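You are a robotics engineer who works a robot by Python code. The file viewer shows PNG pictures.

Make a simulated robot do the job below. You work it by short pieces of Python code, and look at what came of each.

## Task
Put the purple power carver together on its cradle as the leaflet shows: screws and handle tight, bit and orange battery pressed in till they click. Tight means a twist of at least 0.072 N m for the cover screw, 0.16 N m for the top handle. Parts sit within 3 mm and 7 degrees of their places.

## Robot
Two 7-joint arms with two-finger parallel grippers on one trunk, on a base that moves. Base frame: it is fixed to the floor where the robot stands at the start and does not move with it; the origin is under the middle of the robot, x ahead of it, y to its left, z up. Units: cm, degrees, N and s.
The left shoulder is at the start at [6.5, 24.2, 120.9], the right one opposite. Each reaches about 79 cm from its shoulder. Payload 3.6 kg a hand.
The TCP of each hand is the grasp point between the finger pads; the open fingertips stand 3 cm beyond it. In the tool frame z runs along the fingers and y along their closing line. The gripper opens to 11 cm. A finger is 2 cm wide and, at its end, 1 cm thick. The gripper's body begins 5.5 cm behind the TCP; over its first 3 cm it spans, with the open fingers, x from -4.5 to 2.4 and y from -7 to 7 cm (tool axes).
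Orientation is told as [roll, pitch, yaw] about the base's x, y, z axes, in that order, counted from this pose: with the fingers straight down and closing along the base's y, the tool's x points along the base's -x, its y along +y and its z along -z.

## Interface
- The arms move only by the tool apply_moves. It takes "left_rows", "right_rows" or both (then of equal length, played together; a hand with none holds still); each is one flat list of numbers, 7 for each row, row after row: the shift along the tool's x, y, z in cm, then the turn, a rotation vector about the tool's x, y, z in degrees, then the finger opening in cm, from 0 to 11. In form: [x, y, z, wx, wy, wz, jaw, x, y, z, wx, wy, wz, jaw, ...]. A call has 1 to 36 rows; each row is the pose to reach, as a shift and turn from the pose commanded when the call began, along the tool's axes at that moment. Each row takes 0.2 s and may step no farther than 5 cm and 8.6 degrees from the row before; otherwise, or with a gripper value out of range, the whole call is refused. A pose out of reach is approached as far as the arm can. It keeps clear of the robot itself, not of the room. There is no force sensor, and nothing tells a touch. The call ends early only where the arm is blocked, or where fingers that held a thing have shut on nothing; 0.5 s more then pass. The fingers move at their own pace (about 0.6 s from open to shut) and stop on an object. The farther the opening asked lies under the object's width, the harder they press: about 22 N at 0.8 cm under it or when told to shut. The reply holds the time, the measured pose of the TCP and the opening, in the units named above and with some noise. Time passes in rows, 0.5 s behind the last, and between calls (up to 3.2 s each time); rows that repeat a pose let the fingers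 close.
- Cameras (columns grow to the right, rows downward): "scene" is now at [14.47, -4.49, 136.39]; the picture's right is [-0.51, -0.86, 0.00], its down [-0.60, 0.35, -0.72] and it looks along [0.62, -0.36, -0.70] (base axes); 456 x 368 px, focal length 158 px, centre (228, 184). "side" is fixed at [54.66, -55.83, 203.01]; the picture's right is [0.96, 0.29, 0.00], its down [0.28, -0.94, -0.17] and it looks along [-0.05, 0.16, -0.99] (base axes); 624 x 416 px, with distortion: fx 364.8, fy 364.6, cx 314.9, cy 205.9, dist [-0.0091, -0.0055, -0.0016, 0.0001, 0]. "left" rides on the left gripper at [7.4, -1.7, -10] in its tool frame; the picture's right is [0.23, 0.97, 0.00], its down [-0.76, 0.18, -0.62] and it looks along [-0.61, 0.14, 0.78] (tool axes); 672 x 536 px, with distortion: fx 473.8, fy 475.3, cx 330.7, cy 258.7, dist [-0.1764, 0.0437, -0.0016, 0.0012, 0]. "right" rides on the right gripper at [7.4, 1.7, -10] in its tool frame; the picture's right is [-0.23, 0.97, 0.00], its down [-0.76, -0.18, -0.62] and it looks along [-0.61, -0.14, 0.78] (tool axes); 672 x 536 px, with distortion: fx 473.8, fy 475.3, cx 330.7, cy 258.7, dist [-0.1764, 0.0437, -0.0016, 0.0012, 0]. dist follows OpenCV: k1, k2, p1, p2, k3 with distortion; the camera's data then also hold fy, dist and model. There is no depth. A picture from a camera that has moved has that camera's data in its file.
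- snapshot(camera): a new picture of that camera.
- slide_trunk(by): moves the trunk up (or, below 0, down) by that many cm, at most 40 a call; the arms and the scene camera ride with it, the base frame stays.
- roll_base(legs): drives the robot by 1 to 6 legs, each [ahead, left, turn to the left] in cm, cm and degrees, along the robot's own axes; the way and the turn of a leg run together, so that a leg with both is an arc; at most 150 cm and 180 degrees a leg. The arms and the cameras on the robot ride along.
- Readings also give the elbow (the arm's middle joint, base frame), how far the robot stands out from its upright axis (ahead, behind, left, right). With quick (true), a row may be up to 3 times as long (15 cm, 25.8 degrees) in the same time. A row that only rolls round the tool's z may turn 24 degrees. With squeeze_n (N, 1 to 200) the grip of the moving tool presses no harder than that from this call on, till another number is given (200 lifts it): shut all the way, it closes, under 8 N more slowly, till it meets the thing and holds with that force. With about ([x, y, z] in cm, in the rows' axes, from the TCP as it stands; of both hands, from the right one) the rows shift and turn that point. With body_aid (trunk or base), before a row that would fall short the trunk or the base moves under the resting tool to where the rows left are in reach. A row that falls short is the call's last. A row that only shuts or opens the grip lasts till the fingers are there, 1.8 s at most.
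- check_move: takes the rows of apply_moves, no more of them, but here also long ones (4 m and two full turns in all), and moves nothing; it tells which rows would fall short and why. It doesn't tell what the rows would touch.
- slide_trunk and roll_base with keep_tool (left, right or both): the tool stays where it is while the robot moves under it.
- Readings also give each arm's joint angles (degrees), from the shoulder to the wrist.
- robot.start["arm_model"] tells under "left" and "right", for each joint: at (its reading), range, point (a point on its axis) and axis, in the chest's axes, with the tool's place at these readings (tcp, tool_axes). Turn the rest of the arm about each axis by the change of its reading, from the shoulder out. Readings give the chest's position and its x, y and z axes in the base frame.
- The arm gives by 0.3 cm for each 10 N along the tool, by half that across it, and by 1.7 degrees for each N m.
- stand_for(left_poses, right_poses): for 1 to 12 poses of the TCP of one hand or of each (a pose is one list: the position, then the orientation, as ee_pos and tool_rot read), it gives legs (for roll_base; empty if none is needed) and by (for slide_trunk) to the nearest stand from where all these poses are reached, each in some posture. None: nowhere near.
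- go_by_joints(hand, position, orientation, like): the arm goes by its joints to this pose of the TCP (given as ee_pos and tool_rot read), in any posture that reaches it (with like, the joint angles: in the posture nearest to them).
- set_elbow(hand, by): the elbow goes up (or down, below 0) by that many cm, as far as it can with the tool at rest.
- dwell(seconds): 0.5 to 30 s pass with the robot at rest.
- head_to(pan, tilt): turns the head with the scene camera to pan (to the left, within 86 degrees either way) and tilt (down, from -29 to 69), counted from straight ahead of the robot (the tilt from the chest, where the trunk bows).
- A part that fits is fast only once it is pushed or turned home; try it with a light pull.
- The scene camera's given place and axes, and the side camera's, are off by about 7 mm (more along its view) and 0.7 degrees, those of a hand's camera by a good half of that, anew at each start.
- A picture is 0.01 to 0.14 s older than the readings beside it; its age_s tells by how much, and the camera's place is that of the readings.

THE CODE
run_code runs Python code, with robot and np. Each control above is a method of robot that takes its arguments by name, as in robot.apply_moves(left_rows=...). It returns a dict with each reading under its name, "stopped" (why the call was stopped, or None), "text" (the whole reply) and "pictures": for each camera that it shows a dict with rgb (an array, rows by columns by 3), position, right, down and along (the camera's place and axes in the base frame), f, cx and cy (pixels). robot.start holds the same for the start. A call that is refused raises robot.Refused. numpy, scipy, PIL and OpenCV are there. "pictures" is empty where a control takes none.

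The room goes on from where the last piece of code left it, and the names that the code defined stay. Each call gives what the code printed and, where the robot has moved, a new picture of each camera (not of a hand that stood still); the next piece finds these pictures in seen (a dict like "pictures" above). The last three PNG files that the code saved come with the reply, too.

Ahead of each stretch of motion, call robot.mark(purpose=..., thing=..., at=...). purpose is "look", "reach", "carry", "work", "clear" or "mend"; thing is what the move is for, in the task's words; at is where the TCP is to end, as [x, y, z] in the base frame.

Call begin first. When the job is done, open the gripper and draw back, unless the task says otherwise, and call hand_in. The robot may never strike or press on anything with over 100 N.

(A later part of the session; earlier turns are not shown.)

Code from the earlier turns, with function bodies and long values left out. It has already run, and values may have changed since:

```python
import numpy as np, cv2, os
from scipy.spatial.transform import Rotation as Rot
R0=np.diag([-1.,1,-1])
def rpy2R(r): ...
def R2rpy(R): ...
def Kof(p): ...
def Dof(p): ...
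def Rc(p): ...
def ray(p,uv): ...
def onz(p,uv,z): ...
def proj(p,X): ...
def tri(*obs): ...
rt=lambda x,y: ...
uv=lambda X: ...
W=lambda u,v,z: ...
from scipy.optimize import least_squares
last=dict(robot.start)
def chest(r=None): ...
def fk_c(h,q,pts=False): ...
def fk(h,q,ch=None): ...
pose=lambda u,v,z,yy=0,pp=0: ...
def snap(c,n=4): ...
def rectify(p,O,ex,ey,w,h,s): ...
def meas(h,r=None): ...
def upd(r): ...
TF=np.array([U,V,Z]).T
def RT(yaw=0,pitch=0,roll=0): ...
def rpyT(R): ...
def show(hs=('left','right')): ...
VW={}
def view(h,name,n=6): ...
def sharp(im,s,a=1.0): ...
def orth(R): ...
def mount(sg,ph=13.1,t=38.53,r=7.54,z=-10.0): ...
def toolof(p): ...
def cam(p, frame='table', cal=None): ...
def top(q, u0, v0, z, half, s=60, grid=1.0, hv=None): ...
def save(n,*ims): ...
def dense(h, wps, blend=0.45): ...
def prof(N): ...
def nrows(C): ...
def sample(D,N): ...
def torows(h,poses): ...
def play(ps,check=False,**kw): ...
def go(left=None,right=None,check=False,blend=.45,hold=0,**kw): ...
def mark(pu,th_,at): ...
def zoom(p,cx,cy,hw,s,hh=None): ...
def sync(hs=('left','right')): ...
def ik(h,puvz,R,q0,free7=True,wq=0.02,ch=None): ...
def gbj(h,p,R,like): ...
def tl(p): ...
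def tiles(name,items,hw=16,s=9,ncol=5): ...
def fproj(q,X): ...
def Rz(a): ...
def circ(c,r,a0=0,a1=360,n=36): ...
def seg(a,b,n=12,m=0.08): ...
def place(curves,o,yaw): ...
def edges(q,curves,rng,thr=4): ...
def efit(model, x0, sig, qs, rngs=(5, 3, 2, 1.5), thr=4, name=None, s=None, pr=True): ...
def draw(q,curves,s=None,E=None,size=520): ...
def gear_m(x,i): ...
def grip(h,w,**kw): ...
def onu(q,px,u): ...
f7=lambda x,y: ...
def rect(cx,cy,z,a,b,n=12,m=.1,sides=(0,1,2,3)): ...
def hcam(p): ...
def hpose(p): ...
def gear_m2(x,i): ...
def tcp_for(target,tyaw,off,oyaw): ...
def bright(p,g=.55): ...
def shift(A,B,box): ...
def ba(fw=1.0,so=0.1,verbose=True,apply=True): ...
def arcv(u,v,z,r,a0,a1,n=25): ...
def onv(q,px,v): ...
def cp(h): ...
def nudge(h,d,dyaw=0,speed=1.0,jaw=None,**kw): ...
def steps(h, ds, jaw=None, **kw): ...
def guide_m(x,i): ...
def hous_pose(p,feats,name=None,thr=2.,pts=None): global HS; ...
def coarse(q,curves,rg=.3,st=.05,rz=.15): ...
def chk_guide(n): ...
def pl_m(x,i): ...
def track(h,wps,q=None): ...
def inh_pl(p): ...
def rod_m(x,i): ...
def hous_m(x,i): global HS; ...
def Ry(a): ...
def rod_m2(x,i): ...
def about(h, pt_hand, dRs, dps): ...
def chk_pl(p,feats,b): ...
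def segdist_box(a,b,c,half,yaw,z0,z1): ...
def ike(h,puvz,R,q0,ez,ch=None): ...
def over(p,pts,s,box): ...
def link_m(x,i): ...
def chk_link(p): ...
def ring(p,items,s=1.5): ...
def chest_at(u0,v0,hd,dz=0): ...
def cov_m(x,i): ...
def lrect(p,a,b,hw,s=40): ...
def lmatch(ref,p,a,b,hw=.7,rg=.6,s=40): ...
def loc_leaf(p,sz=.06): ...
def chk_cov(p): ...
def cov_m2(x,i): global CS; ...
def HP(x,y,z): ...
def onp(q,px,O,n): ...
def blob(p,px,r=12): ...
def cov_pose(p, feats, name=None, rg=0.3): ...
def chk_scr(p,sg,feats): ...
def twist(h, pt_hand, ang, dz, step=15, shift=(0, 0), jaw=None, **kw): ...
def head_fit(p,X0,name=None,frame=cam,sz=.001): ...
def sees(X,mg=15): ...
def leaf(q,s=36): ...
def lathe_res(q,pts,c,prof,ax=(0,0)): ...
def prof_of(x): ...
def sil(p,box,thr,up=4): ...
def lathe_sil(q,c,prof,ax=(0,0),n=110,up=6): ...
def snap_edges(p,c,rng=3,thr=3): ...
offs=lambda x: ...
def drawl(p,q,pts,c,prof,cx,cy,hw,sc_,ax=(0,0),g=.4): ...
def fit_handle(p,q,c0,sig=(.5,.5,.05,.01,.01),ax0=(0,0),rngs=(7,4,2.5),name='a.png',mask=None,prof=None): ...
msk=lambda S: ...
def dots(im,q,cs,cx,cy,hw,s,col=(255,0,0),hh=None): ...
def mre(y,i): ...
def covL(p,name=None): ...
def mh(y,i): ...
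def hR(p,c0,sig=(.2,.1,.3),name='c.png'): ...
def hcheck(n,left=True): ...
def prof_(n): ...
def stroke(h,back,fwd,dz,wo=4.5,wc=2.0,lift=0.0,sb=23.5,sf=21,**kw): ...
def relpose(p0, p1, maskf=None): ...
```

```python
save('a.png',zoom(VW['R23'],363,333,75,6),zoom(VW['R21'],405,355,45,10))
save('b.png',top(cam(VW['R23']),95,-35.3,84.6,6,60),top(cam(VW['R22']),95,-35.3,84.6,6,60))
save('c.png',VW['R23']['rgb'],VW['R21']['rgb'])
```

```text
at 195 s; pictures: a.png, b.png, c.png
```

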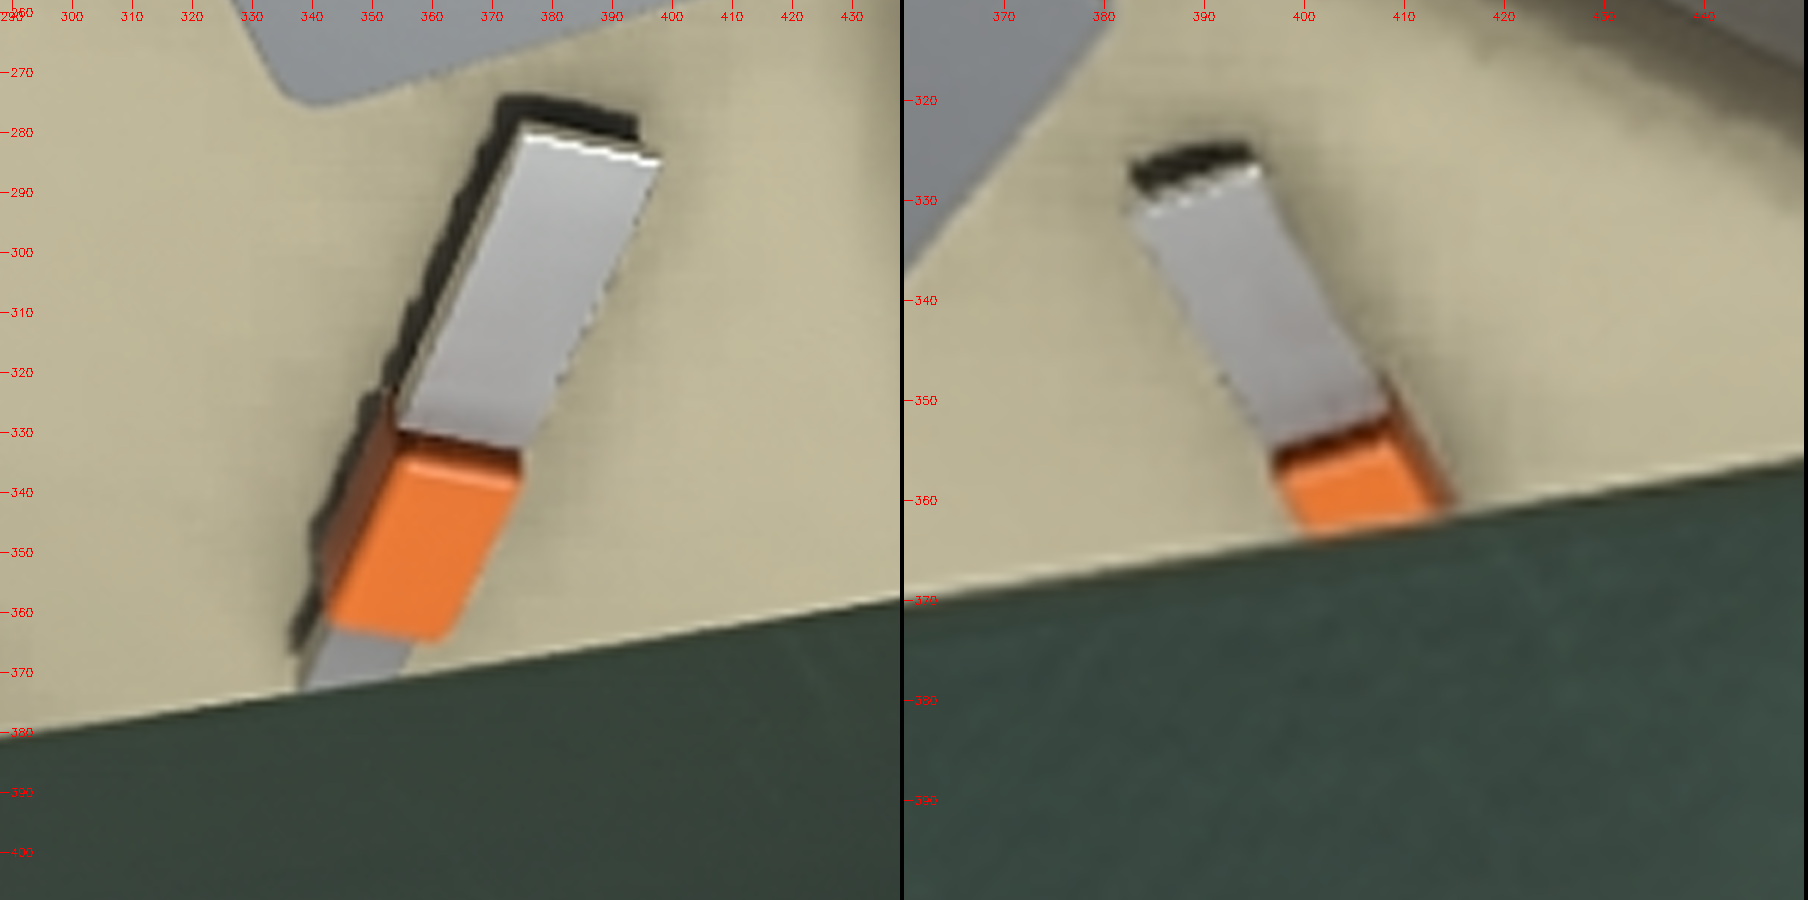

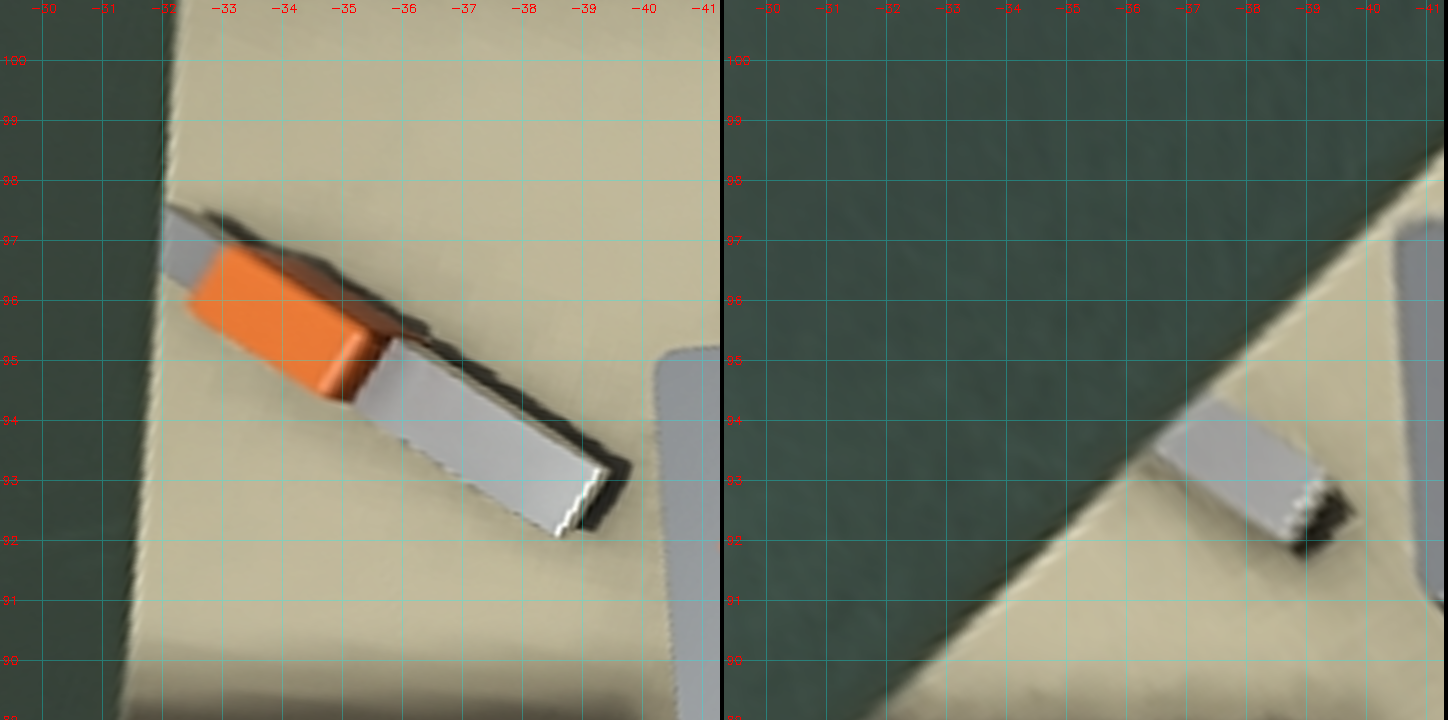

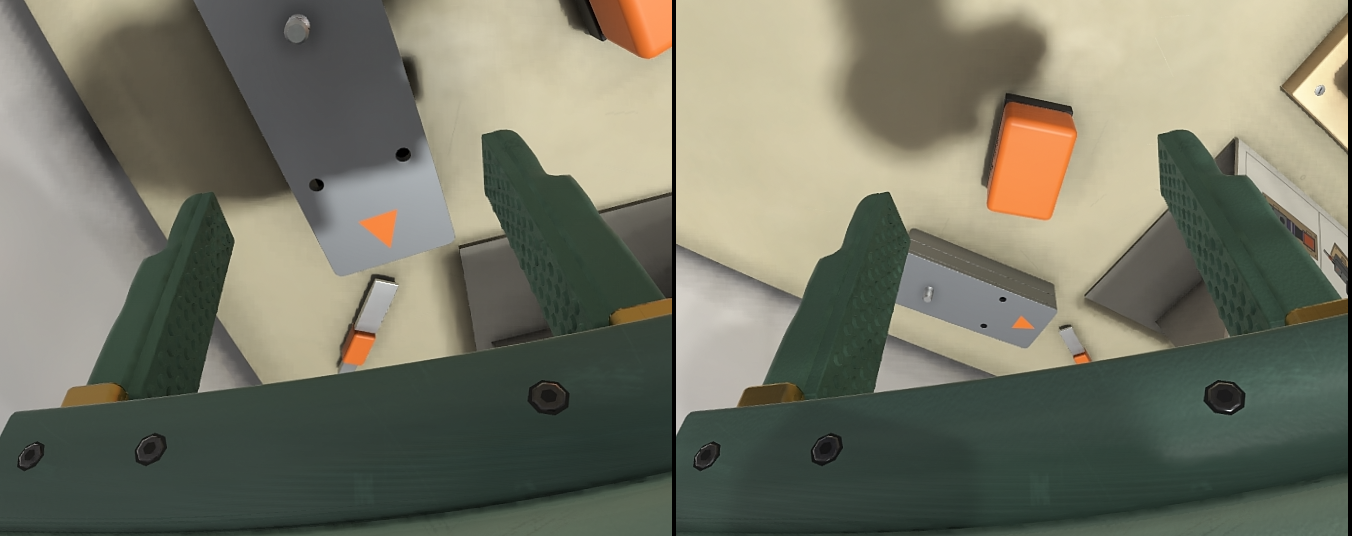

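```python
q=cam(VW['R23'])
print('table back edge',onz(q,(28,0),84),onz(q,(165,240),84),onz(q,(258,378),84))
print('wedge rear bottom',onz(q,(460,246),84),onz(q,(476,350),84))
q=cam(VW['R21']);print('table back edge',onz(q,(0,246),84),onz(q,(318,374),84));print('wedge',onz(q,(410,297),84))
sc=view('scene','S_b',8);sd=view('side','D_b',8)
save('a.png',zoom(bright(sc,.8),178,215,50,9),zoom(bright(sd,.8),278,262,30,15))
save('b.png',bright(VW['L33'],.8)['rgb'],VW['R24']['rgb'])
save('c.png',VW['L28']['rgb'],VW['L22']['rgb'])
```

```text
table back edge [103.06 -58.07  84.  ] [103.39 -45.06  84.  ] [103.33 -32.44  84.  ]
wedge rear bottom [ 88.25 -39.74  84.  ] [ 88.36 -30.65  84.  ]
table back edge [103.16 -75.72  84.  ] [102.92 -41.16  84.  ]
wedge [ 88.38 -39.67  84.  ]
at 195 s; pictures: a.png, b.png, c.png
```

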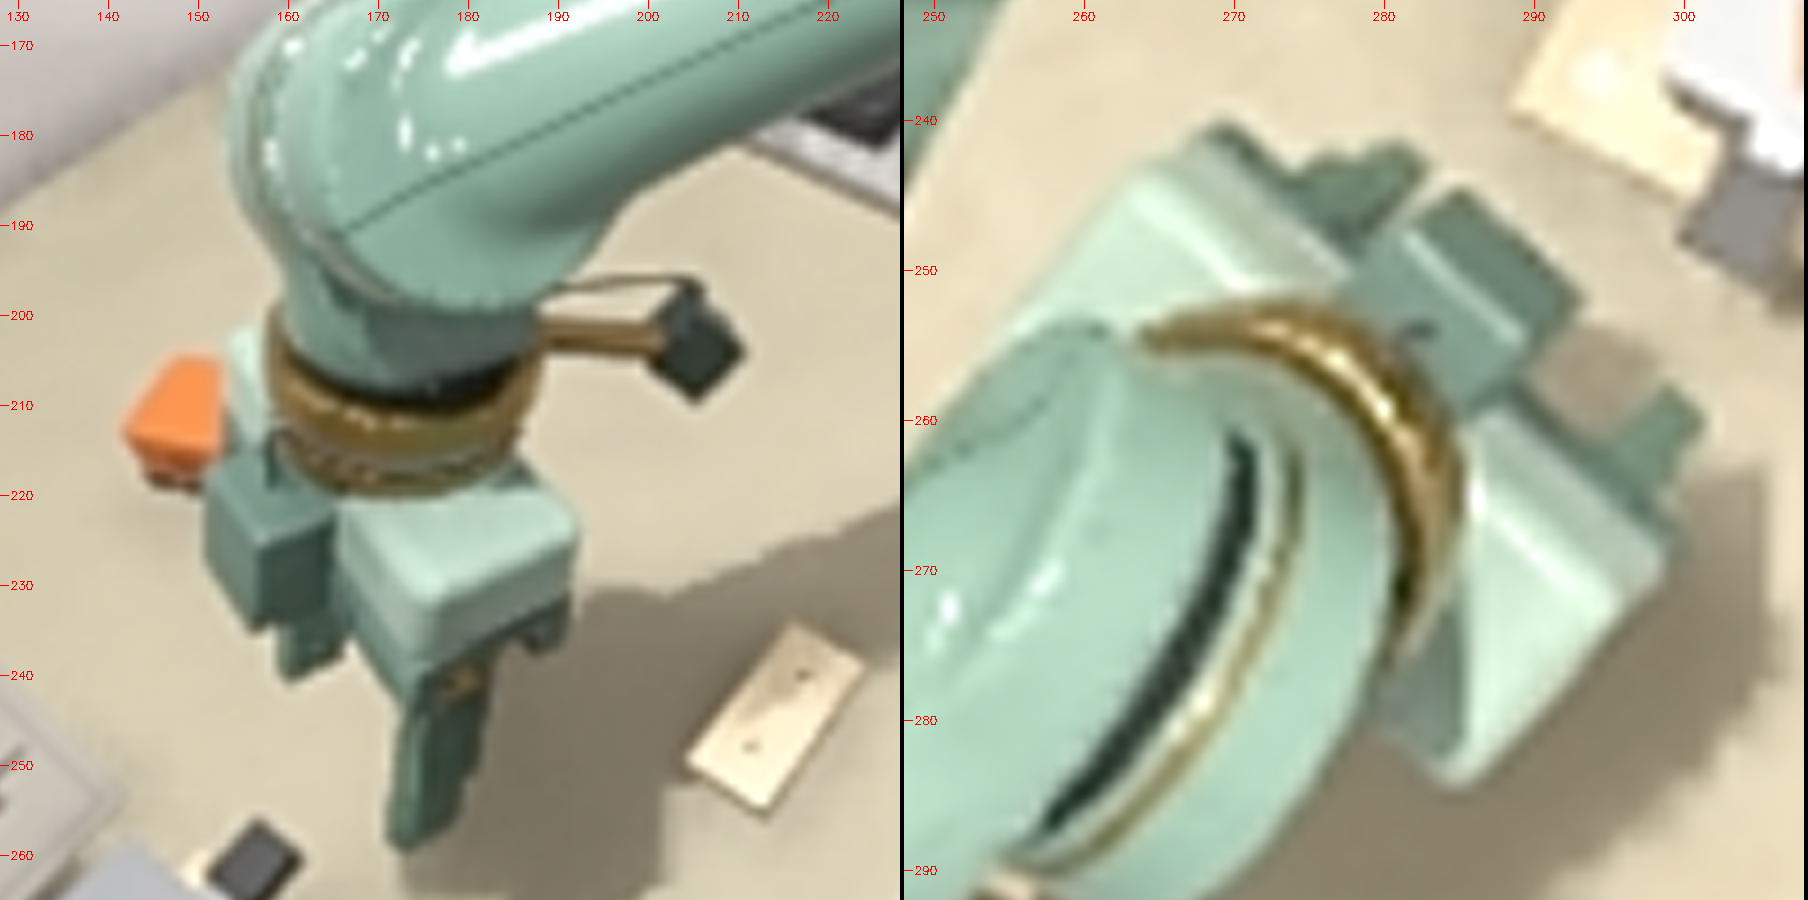

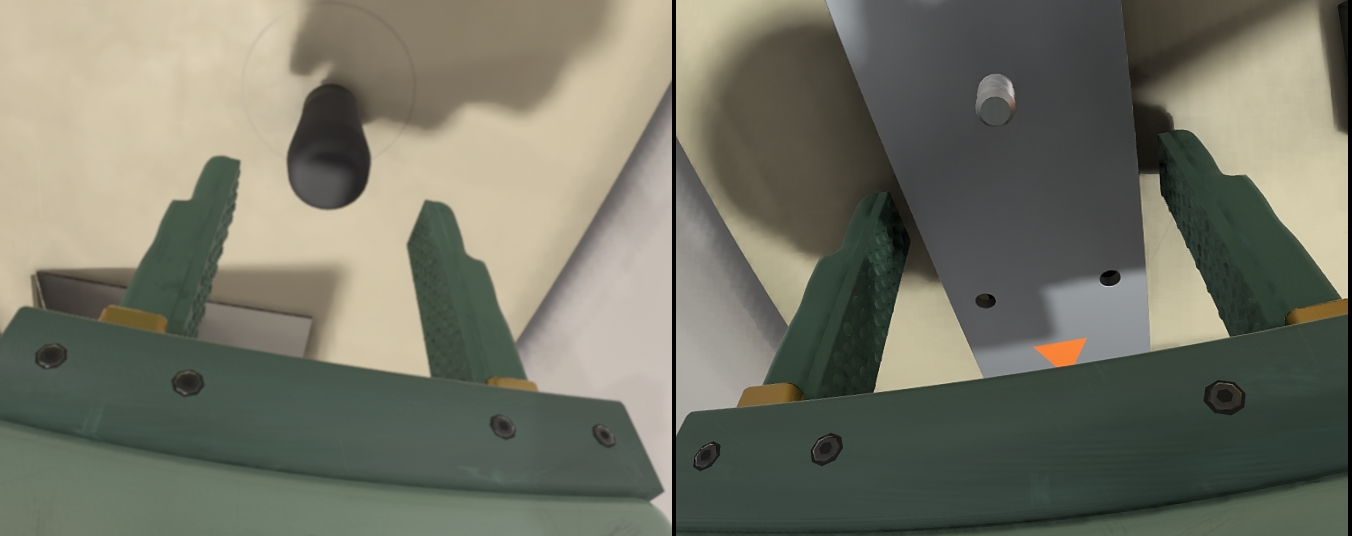

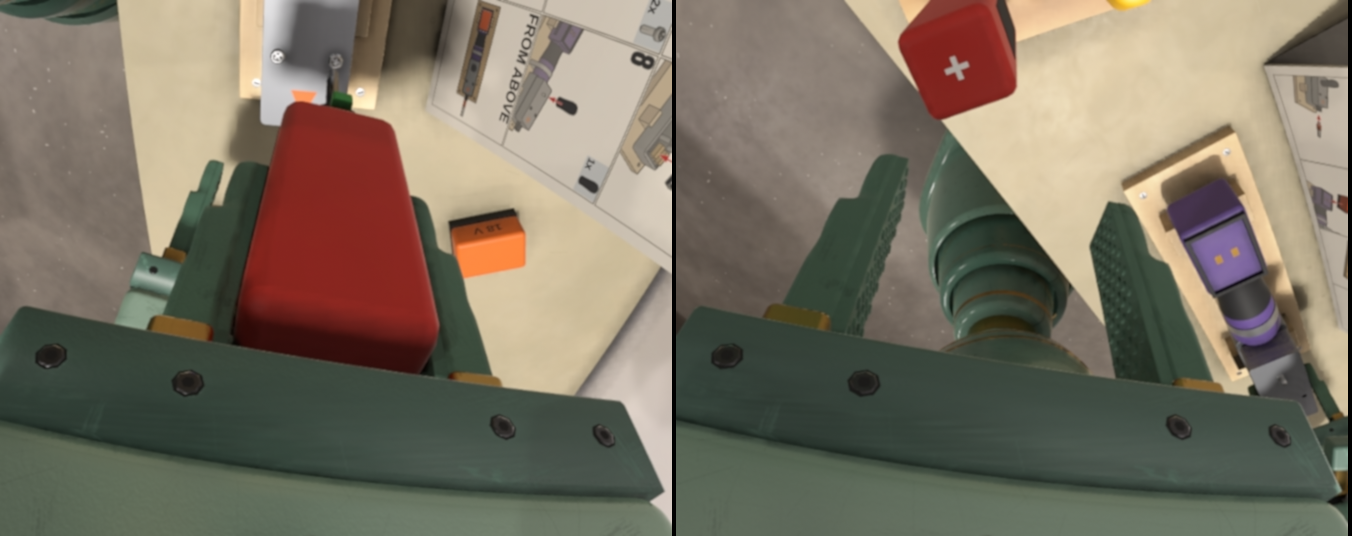

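```python
qh=hcam(VW['L33'])
for px in((22,307),(622,402),(663,492)):
    o,d=ray(qh,px);print('rail',o+d*(-2.4-o[0])/d[0],o+d*(5.5-o[2])/d[2])
TRI=np.array([(69,84),(84.3,110.3),(88.4,84)])
def wedge_d(X):
    X=np.atleast_2d(X);P=X[:,[0,2]];ds=[];ins=np.ones(len(X),bool)
    for i in range(3):
        a,b=TRI[i],TRI[(i+1)%3];t=np.clip((P-a)@(b-a)/((b-a)@(b-a)),0,1);ds.append(np.linalg.norm(P-a-t[:,None]*(b-a),axis=1));ins&=((b-a)[0]*(P-a)[:,1]-(b-a)[1]*(P-a)[:,0])<0
    d=np.where(ins,0,np.min(ds,0));return np.hypot(d,np.maximum(np.maximum(-39.8-X[:,1],X[:,1]-2.2),0))
def segw(a,b): t=np.linspace(0,1,50)[:,None];return wedge_d(a*(1-t)+b*t).min()
qr=np.array(last['right_joint angles']);BITP=np.array([95.55,-34.45,87.15])
print(last['chest position'])
for hd in(40,50,60,70,80):
  for v0 in(-32,-39,-46):
    for dz in (0,-8):
      ch=chest_at(22.5,v0,hd,dz);out=[]
      for ez in(115,120,125):
        q,e,J=ike('right',BITP,RT(57),[80,90,-100,55,100,-80,0],ez,ch)
        out.append('e%.1f z%.0f c%.1f q2 %.0f q3 %.0f q4 %.0f'%(e,J[3,2],segw(J[3],J[5]),q[1],q[2],q[3]))
      print(hd,v0,dz,' | '.join(out))
tiles('a.png',[('R14',584,315),('R15',600,400),('R21',362,173),('R7',76,340),('L28',490,255),('L6',565,365)],hw=70,s=4,ncol=3)
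```

```text
rail [-2.4  -5.34  5.57] [-2.32 -5.39  5.5 ]
rail [-2.4   5.24  5.57] [-2.31  5.35  5.5 ]
rail [-2.4   5.2   7.39] [1.31 9.67 5.5 ]
[17.85, -31.58, 125.79]
40 -32 0 e0.0 z115 c1.1 q2 45 q3 -73 q4 43 | e0.0 z120 c2.4 q2 43 q3 -123 q4 43 | e0.0 z122 c3.2 q2 38 q3 -147 q4 43
40 -32 -8 e0.0 z115 c3.2 q2 57 q3 -105 q4 64 | e0.0 z120 c3.2 q2 50 q3 -141 q4 64 | e0.0 z121 c3.4 q2 48 q3 -147 q4 64
40 -39 0 e0.0 z115 c0.4 q2 29 q3 -73 q4 24 | e0.1 z118 c1.5 q2 26 q3 -145 q4 25 | e0.2 z119 c1.7 q2 26 q3 -147 q4 28
40 -39 -8 e0.0 z115 c3.6 q2 45 q3 -109 q4 55 | e0.0 z120 c3.2 q2 37 q3 -147 q4 55 | e0.1 z120 c3.3 q2 37 q3 -147 q4 55
40 -46 0 e1.9 z116 c0.3 q2 18 q3 -96 q4 11 | e1.9 z116 c0.3 q2 18 q3 -118 q4 12 | e2.0 z116 c0.4 q2 17 q3 -142 q4 14
40 -46 -8 e0.0 z115 c2.9 q2 30 q3 -120 q4 39 | e0.1 z117 c2.3 q2 25 q3 -147 q4 39 | e0.1 z118 c2.4 q2 25 q3 -147 q4 40
50 -32 0 e0.0 z115 c2.3 q2 63 q3 -56 q4 59 | e0.0 z120 c3.2 q2 65 q3 -103 q4 59 | e0.0 z124 c4.6 q2 57 q3 -147 q4 59
50 -32 -8 e0.0 z115 c3.6 q2 76 q3 -96 q4 75 | e0.0 z120 c3.8 q2 70 q3 -146 q4 75 | e0.0 z120 c3.8 q2 69 q3 -147 q4 75
50 -39 0 e0.0 z115 c2.9 q2 53 q3 -68 q4 51 | e0.0 z120 c3.5 q2 53 q3 -113 q4 51 | e0.0 z123 c4.2 q2 46 q3 -147 q4 51
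50 -39 -8 e0.0 z115 c4.5 q2 66 q3 -102 q4 69 | e0.0 z120 c4.4 q2 59 q3 -141 q4 69 | e0.0 z121 c4.4 q2 57 q3 -147 q4 69
50 -46 0 e0.0 z115 c2.5 q2 40 q3 -73 q4 34 | e0.0 z120 c2.8 q2 35 q3 -140 q4 34 | e0.1 z121 c2.9 q2 34 q3 -147 q4 35
50 -46 -8 e0.0 z115 c4.8 q2 54 q3 -107 q4 59 | e0.0 z120 c4.3 q2 46 q3 -144 q4 59 | e0.0 z120 c4.3 q2 45 q3 -147 q4 59
60 -32 0 e0.0 z115 c2.5 q2 71 q3 -15 q4 68 | e0.0 z120 c3.4 q2 81 q3 -63 q4 68 | e0.0 z125 c5.0 q2 77 q3 -147 q4 68
60 -32 -8 e0.0 z115 c3.4 q2 95 q3 -145 q4 81 | e0.0 z120 c3.7 q2 97 q3 -25 q4 81 | e0.0 z125 c5.0 q2 111 q3 -21 q4 81
60 -39 0 e0.0 z115 c3.6 q2 68 q3 -42 q4 63 | e0.0 z120 c4.2 q2 73 q3 -93 q4 63 | e0.0 z125 c5.2 q2 66 q3 -147 q4 63
60 -39 -8 e0.0 z115 c4.6 q2 83 q3 -81 q4 77 | e0.0 z119 c4.6 q2 79 q3 -147 q4 77 | e0.0 z119 c4.6 q2 79 q3 -147 q4 77
60 -46 0 e0.0 z115 c4.0 q2 60 q3 -60 q4 54 | e0.0 z120 c4.4 q2 61 q3 -108 q4 54 | e0.0 z124 c4.9 q2 54 q3 -147 q4 54
60 -46 -8 e0.0 z115 c5.4 q2 73 q3 -99 q4 71 | e0.0 z120 c5.2 q2 66 q3 -145 q4 71 | e0.0 z120 c5.2 q2 66 q3 -147 q4 71
70 -32 0 e0.2 z121 c3.6 q2 101 q3 -147 q4 73 | e0.0 z122 c3.7 q2 101 q3 -147 q4 72 | e0.0 z125 c5.0 q2 95 q3 -101 q4 72
70 -32 -8 e0.0 z115 c2.5 q2 110 q3 -116 q4 83 | e0.0 z120 c3.1 q2 107 q3 -97 q4 83 | e0.0 z125 c4.9 q2 109 q3 -69 q4 83
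70 -39 0 e0.0 z115 c3.4 q2 70 q3 8 q4 70 | e0.0 z120 c4.1 q2 82 q3 -11 q4 70 | e0.0 z124 c5.2 q2 86 q3 -147 q4 70
70 -39 -8 e0.0 z115 c4.1 q2 102 q3 -122 q4 82 | e0.0 z120 c4.3 q2 100 q3 -73 q4 82 | e0.0 z125 c5.3 q2 108 q3 -41 q4 82
70 -46 0 e0.0 z115 c4.3 q2 70 q3 -23 q4 64 | e0.0 z120 c4.8 q2 78 q3 -77 q4 64 | e0.0 z124 c5.5 q2 73 q3 -147 q4 64
70 -46 -8 e0.0 z116 c5.2 q2 90 q3 -77 q4 77 | e0.0 z116 c5.2 q2 90 q3 -147 q4 77 | e0.0 z125 c5.6 q2 113 q3 -16 q4 77
80 -32 0 e0.0 z115 c0.8 q2 126 q3 -130 q4 72 | e0.0 z120 c2.5 q2 118 q3 -133 q4 72 | e0.0 z125 c4.8 q2 109 q3 -129 q4 72
80 -32 -8 e0.0 z115 c1.2 q2 125 q3 -112 q4 81 | e0.0 z120 c2.4 q2 121 q3 -109 q4 81 | e0.0 z125 c4.6 q2 117 q3 -102 q4 81
80 -39 0 e0.0 z115 c2.6 q2 119 q3 -139 q4 72 | e0.0 z120 c3.6 q2 110 q3 -140 q4 72 | e0.0 z125 c5.3 q2 101 q3 -123 q4 72
80 -39 -8 e0.0 z115 c3.1 q2 117 q3 -113 q4 82 | e0.0 z120 c3.5 q2 113 q3 -104 q4 82 | e0.0 z125 c5.0 q2 112 q3 -87 q4 82
80 -46 0 e0.1 z123 c5.1 q2 95 q3 -147 q4 69 | e0.0 z123 c5.1 q2 95 q3 -147 q4 69 | e0.0 z125 c5.6 q2 93 q3 -62 q4 69
80 -46 -8 e0.0 z115 c4.5 q2 108 q3 -117 q4 80 | e0.0 z120 c4.6 q2 105 q3 -92 q4 80 | e0.0 z125 c5.4 q2 108 q3 -61 q4 80
at 195 s; pictures: a.png
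```

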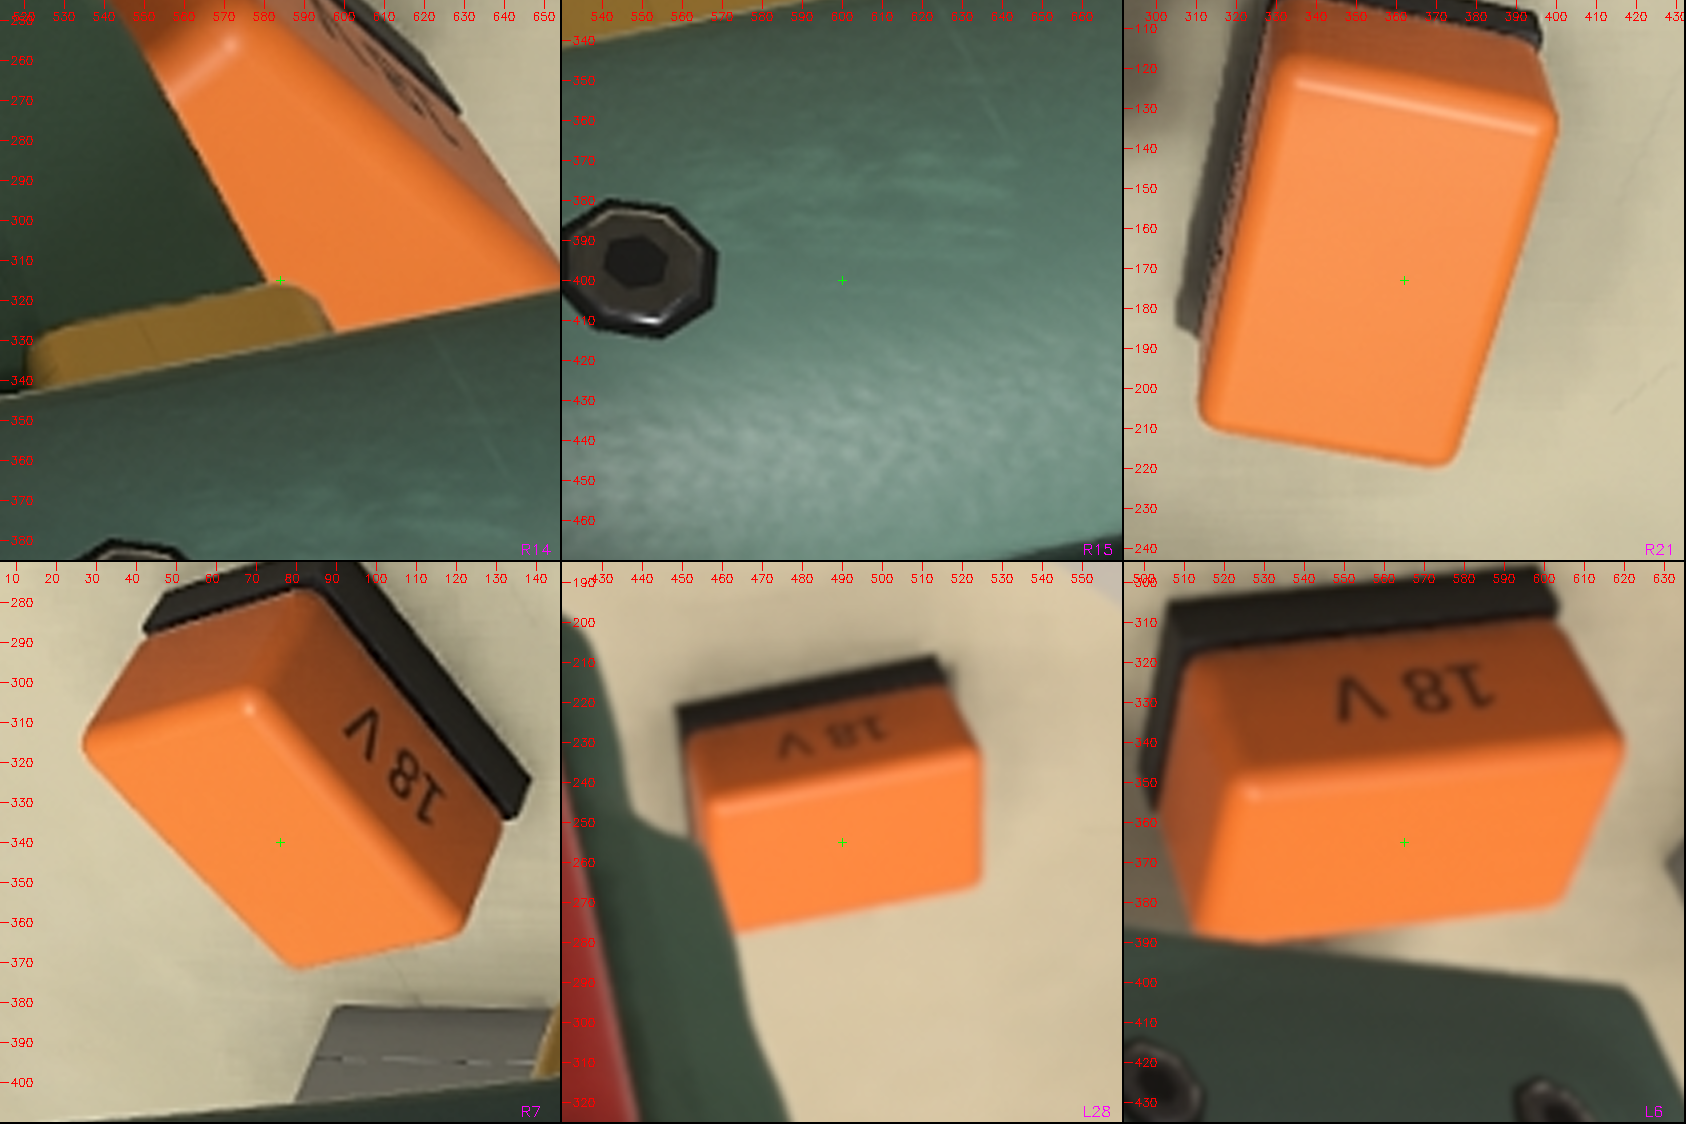

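```python
J=fk('right',qr)[2]@TF;print(J)
def armdraw(p,J,cx,cy,hw,s,rads=(3,4)):
    q=cam(p);im=zoom(bright(p,.8),cx,cy,hw,s);a=(J[4]-J[5]);a/=np.linalg.norm(a)
    for d in range(0,28,2):
        c=J[5]+a*d;n=np.cross(a,c-q['position']);n/=np.linalg.norm(n)
        for r_,col in((0,(255,0,0)),(rads[0],(0,0,255)),(-rads[0],(0,0,255)),(rads[1],(255,0,255)),(-rads[1],(255,0,255))):
            x=fproj(q,c+n*r_);cv2.circle(im,(int((x[0]+.5-(cx-hw))*s),int((x[1]+.5-(cy-hw))*s)),2,col,-1)
    for X in J:
        x=fproj(q,X);cv2.circle(im,(int((x[0]+.5-(cx-hw))*s),int((x[1]+.5-(cy-hw))*s)),5,(255,255,0),2)
    return im
save('a.png',armdraw(sd,J,200,290,100,4),armdraw(sc,J,235,170,100,4))
```

```text
[[ 17.33 -44.13 125.64]
 [ 14.29 -50.23 125.64]
 [ 20.06 -57.58 125.42]
 [ 35.77 -72.99 124.26]
 [ 43.11 -67.07 122.16]
 [ 53.63 -51.01 118.27]
 [ 54.1  -49.18 113.1 ]]
at 195 s; pictures: a.png
```

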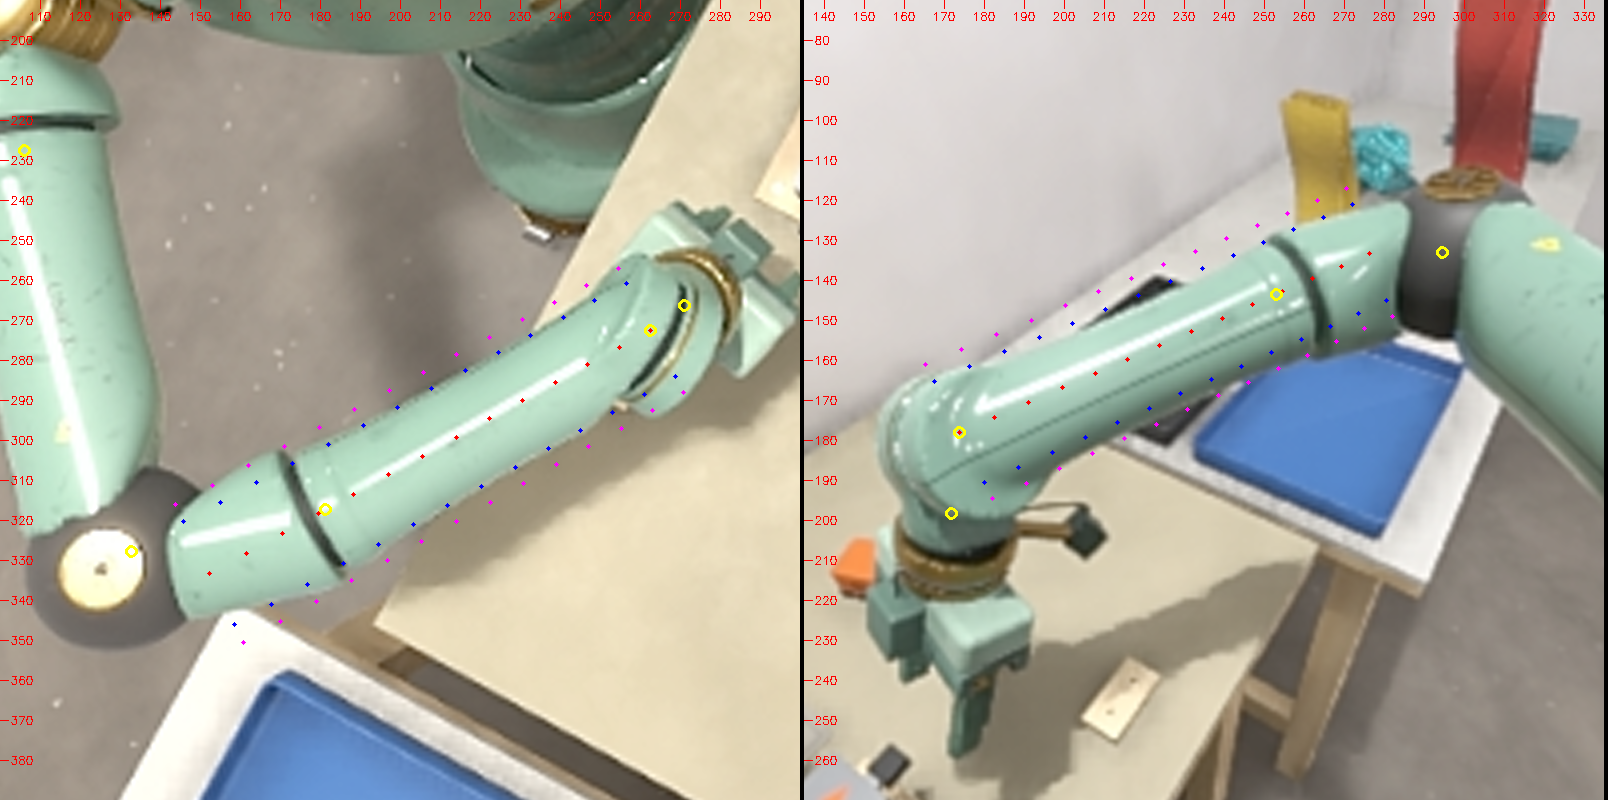

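```python
print('corner',tri((cam(sd),(404,274)),(cam(sc),(75.5,186))), fproj(cam(sd),[83.9,-39.8,110.1]),fproj(cam(sc),[83.9,-39.8,110.1]))
def bitpose(pitch):
    R=RT(57,pitch);H=TF.T@R@R0;return np.array([95.5,-34.55,84.2])+H@np.array([0,0,3.])+[0,0,np.sin(np.radians(abs(pitch)))],R
for hd in(35,45,55,65):
  for v0 in(-34,-40,-46):
    for dz in (0,-7):
      ch=chest_at(22.5,v0,hd,dz);out=[]
      for pt in(0,-10):
        for ez in(119+dz*.55,123+dz*.55):
          q,e,J=ike('right',*bitpose(pt),[80,60,-100,55,100,-80,0],ez,ch)
          out.append('e%.1f z%.0f c%.1f q4 %.0f'%(e,J[3,2],segw(J[4],J[5]),q[3]))
      print(hd,v0,dz,' | '.join(out))
```

```text
corner (array([ 84.39, -37.53, 109.25]), array([1.8, 1.8])) [395.15 287.32] [ 75.34 182.59]
35 -34 0 e0.1 z118 c2.1 q4 22 | e0.2 z118 c2.4 q4 25 | e0.0 z119 c4.1 q4 46 | e0.0 z122 c3.8 q4 47
35 -34 -7 e0.0 z115 c3.9 q4 52 | e0.0 z119 c3.8 q4 52 | e0.0 z115 c5.2 q4 65 | e0.0 z119 c5.1 q4 65
35 -40 0 e1.4 z116 c0.6 q4 12 | e1.5 z116 c1.0 q4 14 | e0.0 z119 c3.7 q4 34 | e0.1 z120 c3.3 q4 35
35 -40 -7 e0.0 z115 c3.6 q4 40 | e0.0 z118 c3.2 q4 40 | e0.0 z115 c5.4 q4 57 | e0.0 z119 c5.2 q4 57
35 -46 0 e3.5 z116 c1.3 q4 11 | e3.5 z116 c1.3 q4 12 | e0.9 z116 c2.7 q4 13 | e0.9 z116 c2.8 q4 15
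35 -46 -7 e0.5 z113 c1.4 q4 14 | e0.5 z113 c1.6 q4 17 | e0.0 z115 c5.2 q4 45 | e0.0 z119 c4.5 q4 45
45 -34 0 e0.0 z119 c3.9 q4 50 | e0.0 z123 c5.0 q4 50 | e0.0 z119 c5.1 q4 63 | e0.0 z123 c5.0 q4 63
45 -34 -7 e0.0 z115 c4.9 q4 67 | e0.0 z119 c4.9 q4 67 | e0.0 z115 c5.6 q4 77 | e0.0 z119 c5.6 q4 77
45 -40 0 e0.0 z119 c3.8 q4 39 | e0.0 z121 c4.3 q4 40 | e0.0 z119 c5.4 q4 56 | e0.0 z123 c5.1 q4 56
45 -40 -7 e0.0 z115 c5.3 q4 60 | e0.0 z119 c5.2 q4 60 | e0.0 z115 c6.0 q4 72 | e0.0 z119 c6.0 q4 72
45 -46 0 e0.4 z116 c1.8 q4 15 | e0.4 z117 c2.2 q4 19 | e0.0 z119 c5.3 q4 45 | e0.0 z122 c4.7 q4 45
45 -46 -7 e0.0 z115 c5.2 q4 49 | e0.0 z119 c4.7 q4 49 | e0.0 z115 c6.2 q4 64 | e0.0 z119 c6.1 q4 64
55 -34 0 e0.0 z119 c4.6 q4 63 | e0.0 z123 c5.5 q4 63 | e0.0 z119 c5.3 q4 72 | e0.0 z123 c5.4 q4 72
55 -34 -7 e0.0 z115 c5.1 q4 76 | e0.0 z119 c5.2 q4 76 | e0.0 z115 c5.5 q4 84 | e0.0 z118 c5.6 q4 84
55 -40 0 e0.0 z119 c5.1 q4 57 | e0.0 z123 c5.7 q4 57 | e0.0 z119 c5.9 q4 68 | e0.0 z123 c5.9 q4 68
55 -40 -7 e0.0 z115 c5.9 q4 72 | e0.0 z119 c5.9 q4 72 | e0.0 z115 c6.1 q4 81 | e0.0 z119 c6.2 q4 81
55 -46 0 e0.0 z119 c5.1 q4 47 | e0.0 z123 c5.4 q4 47 | e0.0 z119 c6.1 q4 61 | e0.0 z123 c6.0 q4 61
55 -46 -7 e0.0 z115 c6.2 q4 64 | e0.0 z119 c6.1 q4 64 | e0.0 z115 c6.5 q4 76 | e0.0 z119 c6.6 q4 76
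65 -34 0 e0.0 z119 c4.5 q4 70 | e0.0 z123 c5.5 q4 70 | e0.0 z123 c5.3 q4 78 | e0.0 z123 c5.3 q4 78
65 -34 -7 e0.0 z115 c4.7 q4 81 | e0.0 z119 c4.9 q4 81 | e0.0 z115 c5.1 q4 88 | e0.0 z119 c5.3 q4 88
65 -40 0 e0.0 z119 c5.4 q4 67 | e0.0 z123 c6.1 q4 67 | e0.0 z119 c5.9 q4 76 | e0.0 z123 c6.0 q4 76
65 -40 -7 e0.0 z115 c5.7 q4 79 | e0.0 z118 c5.9 q4 78 | e0.0 z115 c5.9 q4 87 | e0.0 z119 c6.1 q4 86
65 -46 0 e0.0 z119 c5.9 q4 60 | e0.0 z123 c6.3 q4 60 | e0.0 z119 c6.3 q4 71 | e0.0 z123 c6.4 q4 71
65 -46 -7 e0.0 z115 c6.4 q4 73 | e0.0 z119 c6.5 q4 73 | e0.0 z115 c6.5 q4 83 | e0.0 z118 c6.6 q4 83
at 195 s; pictures: none, as the robot has not moved
```

```python
for u0,v0 in((22.5,-40),(20,-40),(20,-33),(17,-33),(20,-26)):
  for hd in(10,20,30,40):
    ch=chest_at(u0,v0,hd,0);out=[]
    for P,R in(((58.3,-47,95.3),RT(90,-10)),((58.3,-42.8,95.2),RT(90,-10)),((78,-52.5,89),RT(20)),((58.4,-5,97),RT(90)),((58.4,-5,103),RT(90))):
        q,e,el=ik('right',P,R,[80,40,-95,100,110,-80,0],ch=ch);J=fk('right',q,ch)[2]@TF
        out.append('e%.1f q2 %.0f q4 %.0f'%(e,q[1],q[3]))
    print(u0,v0,hd,' | '.join(out),np.round(el),round(segw(J[3],J[5]),1))
ch=chest_at(22.5,-40,50,0);q,e,el=ik('right',(58.4,-5,97),RT(90),[80,40,-95,100,110,-80,0],ch=ch);print(q,e,el)
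```

```text
22.5 -40 10 e0.0 q2 45 q4 129 | e0.0 q2 37 q4 124 | e0.0 q2 34 q4 78 | e8.4 q2 -23 q4 58 | e8.2 q2 -23 q4 60 [ 57. -44. 123.] 28.6
22.5 -40 20 e0.0 q2 58 q4 137 | e0.0 q2 49 q4 133 | e0.0 q2 51 q4 91 | e3.5 q2 -23 q4 48 | e3.2 q2 -23 q4 50 [ 57. -38. 123.] 28.5
22.5 -40 30 e0.6 q2 72 q4 144 | e0.0 q2 63 q4 142 | e0.0 q2 67 q4 101 | e0.0 q2 -18 q4 46 | e0.0 q2 -16 q4 51 [ 59. -34. 123.] 28.3
22.5 -40 40 e3.4 q2 86 q4 144 | e2.2 q2 75 q4 144 | e0.0 q2 83 q4 109 | e0.0 q2 -0 q4 66 | e0.0 q2 1 q4 69 [ 65. -33. 124.] 23.7
20 -40 10 e0.0 q2 45 q4 124 | e0.0 q2 37 q4 120 | e0.0 q2 31 q4 70 | e8.6 q2 -23 q4 55 | e8.3 q2 -23 q4 56 [ 54. -44. 123.] 29.2
20 -40 20 e0.0 q2 59 q4 133 | e0.0 q2 50 q4 129 | e0.0 q2 48 q4 84 | e3.7 q2 -23 q4 44 | e3.4 q2 -23 q4 45 [ 54. -38. 123.] 28.7
20 -40 30 e0.0 q2 73 q4 141 | e0.0 q2 64 q4 138 | e0.0 q2 65 q4 95 | e0.0 q2 -18 q4 41 | e0.0 q2 -16 q4 45 [ 56. -34. 124.] 28.3
20 -40 40 e1.7 q2 88 q4 144 | e0.5 q2 78 q4 144 | e0.0 q2 81 q4 103 | e0.0 q2 1 q4 63 | e0.0 q2 2 q4 66 [ 63. -34. 124.] 25.5
20 -33 10 e0.0 q2 59 q4 128 | e0.0 q2 50 q4 126 | e0.0 q2 40 q4 74 | e2.8 q2 -23 q4 53 | e2.5 q2 -23 q4 55 [ 54. -37. 123.] 28.6
20 -33 20 e0.0 q2 74 q4 137 | e0.0 q2 65 q4 135 | e0.0 q2 58 q4 86 | e0.0 q2 -16 q4 55 | e0.0 q2 -15 q4 59 [ 57. -34. 123.] 28.3
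20 -33 30 e0.0 q2 90 q4 144 | e0.0 q2 80 q4 143 | e0.0 q2 74 q4 96 | e0.0 q2 -0 q4 72 | e0.0 q2 1 q4 75 [ 63. -34. 124.] 25.3
20 -33 40 e2.0 q2 106 q4 144 | e2.0 q2 95 q4 144 | e0.0 q2 90 q4 102 | e0.0 q2 15 q4 86 | e0.0 q2 15 q4 88 [ 67. -33. 124.] 21.8
17 -33 10 e0.0 q2 57 q4 122 | e0.0 q2 49 q4 120 | e0.0 q2 35 q4 62 | e3.3 q2 -23 q4 48 | e3.0 q2 -23 q4 50 [ 51. -37. 123.] 29.0
17 -33 20 e0.0 q2 73 q4 131 | e0.0 q2 64 q4 129 | e0.0 q2 54 q4 77 | e0.0 q2 -17 q4 48 | e0.0 q2 -15 q4 52 [ 54. -34. 123.] 28.3
17 -33 30 e0.0 q2 89 q4 138 | e0.0 q2 80 q4 137 | e0.0 q2 71 q4 87 | e0.0 q2 0 q4 67 | e0.0 q2 1 q4 70 [ 60. -34. 124.] 27.8
17 -33 40 e0.0 q2 106 q4 144 | e0.0 q2 96 q4 143 | e0.0 q2 87 q4 95 | e0.0 q2 16 q4 82 | e0.0 q2 17 q4 85 [ 64. -33. 124.] 24.0
20 -26 10 e0.0 q2 72 q4 130 | e0.0 q2 64 q4 129 | e0.0 q2 48 q4 74 | e0.0 q2 -14 q4 66 | e0.0 q2 -14 q4 69 [ 57. -34. 123.] 28.3
20 -26 20 e0.0 q2 88 q4 137 | e0.0 q2 80 q4 137 | e0.0 q2 65 q4 85 | e0.0 q2 -1 q4 80 | e0.0 q2 0 q4 82 [ 62. -34. 123.] 26.0
20 -26 30 e0.0 q2 105 q4 142 | e0.0 q2 96 q4 144 | e0.0 q2 82 q4 94 | e0.0 q2 13 q4 92 | e0.0 q2 14 q4 95 [ 66. -33. 124.] 22.5
20 -26 40 e0.5 q2 122 q4 144 | e1.6 q2 112 q4 144 | e0.0 q2 97 q4 99 | e0.0 q2 27 q4 104 | e0.0 q2 27 q4 106 [ 70. -32. 124.] 19.8
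[ 85.76  15.54 -94.11  81.18 112.13 -98.62  56.73] 0.004724573957091236 [ 68.54 -31.76 120.37]
at 195 s; pictures: none, as the robot has not moved
```

```python
wpL=[((58.4,-27.3,107.5),RT(-55),6.5,3.5),((56.5,-24.5,110),RT(-55,-20),8.0)]
wpR=[((62,-48,100.5),RT(68,-16),5.0),((71.2,-48.7,97.5),RT(57,-10),3.2)]
go(left=wpL,right=wpR,check=True)
q=track('right',wpR)[-1][0];print(q)
for k in np.linspace(0,1,7):
    ch=chest_at(20.3+2.2*k-8*k*(1-k),-25.9-12.1*k,-26.6+74.6*k);q,e,el=ik('right',*wpR[-1][:2],q,ch=ch);print(np.round(q),round(e,2),np.round(el))
```

```text
6 rows: left hand would fall short: row 5, 6 (row 5: joint 4 at its end (1 is at the shoulder); short by 0.9 cm and 4.0 degrees; the last pose is in reach with the trunk moved by 15.0 cm; with body_aid the robot looks for a place from which the rows are in reach)
[  90.24    0.87 -101.79   54.98  121.25  -81.4    -7.51]
[  90.    1. -102.   55.  121.  -81.   -8.] 0.0 [ 43. -62. 122.]
[  92.   19. -103.   74.  116.  -78.    5.] 0.0 [ 46. -68. 123.]
[  93.   37. -105.   90.  111.  -76.   16.] 0.0 [ 50. -72. 124.]
[  94.   54. -106.  105.  105.  -75.   26.] 0.0 [ 54. -74. 125.]
[  95.   73. -108.  118.  100.  -76.   34.] 0.0 [ 57. -76. 125.]
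[  93.   92. -109.  129.   95.  -76.   40.] 0.0 [ 59. -77. 125.]
[  90.  113. -109.  139.   90.  -75.   41.] 0.0 [ 60. -77. 125.]
at 195 s; pictures: scene, side
```

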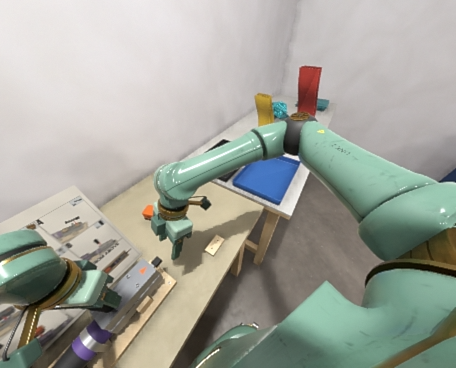

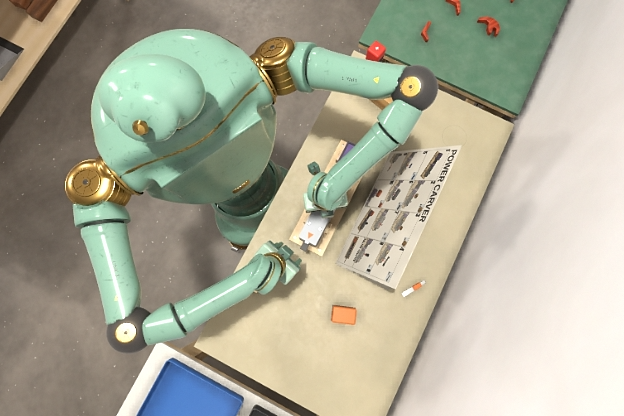

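```python
wpL=[((58.4,-27.3,107.5),RT(-55),6.5,3.5),((60,-30.5,109.5),RT(-55,-18),8.0)]
c=go(left=wpL,right=wpR,check=True)
if c['text'].startswith('every'):
    mark('clear','top handle',wpL[-1][0]);r=go(left=wpL,right=wpR)
    p=view('right','R62');tl(p);p=view('left','L44')
```

```text
6 rows: every row is in reach
t 196.8 stopped None
left uvz [ 60.12 -30.51 109.52] rpyT [ -0.1 -18.1 -54.9] w 8.0 err [ 0.12 -0.01  0.02] [-0.14  0.02  0.07] 
   q [130.2, 41.3, -123.2, 135.9, -113.1, 67.1, -134.1] elb [ 63.46   0.14 138.66]
right uvz [ 71.02 -48.57  97.46] rpyT [  0.4 -10.   57.1] w 3.19 err [-0.18  0.13 -0.04] [0.21 0.33 0.17] 
   q [90.1, 1.1, -101.5, 55.5, 121.1, -81.8, -7.2] elb [ 43.41 -62.32 121.98]
tool [ 71.01 -48.64  97.25] [ 0.33 -9.96 57.07] vs cmd [-0.19  0.06 -0.25] [0.14 0.3  0.12] w 3.19
at 197 s; pictures: scene, right, left, side
```

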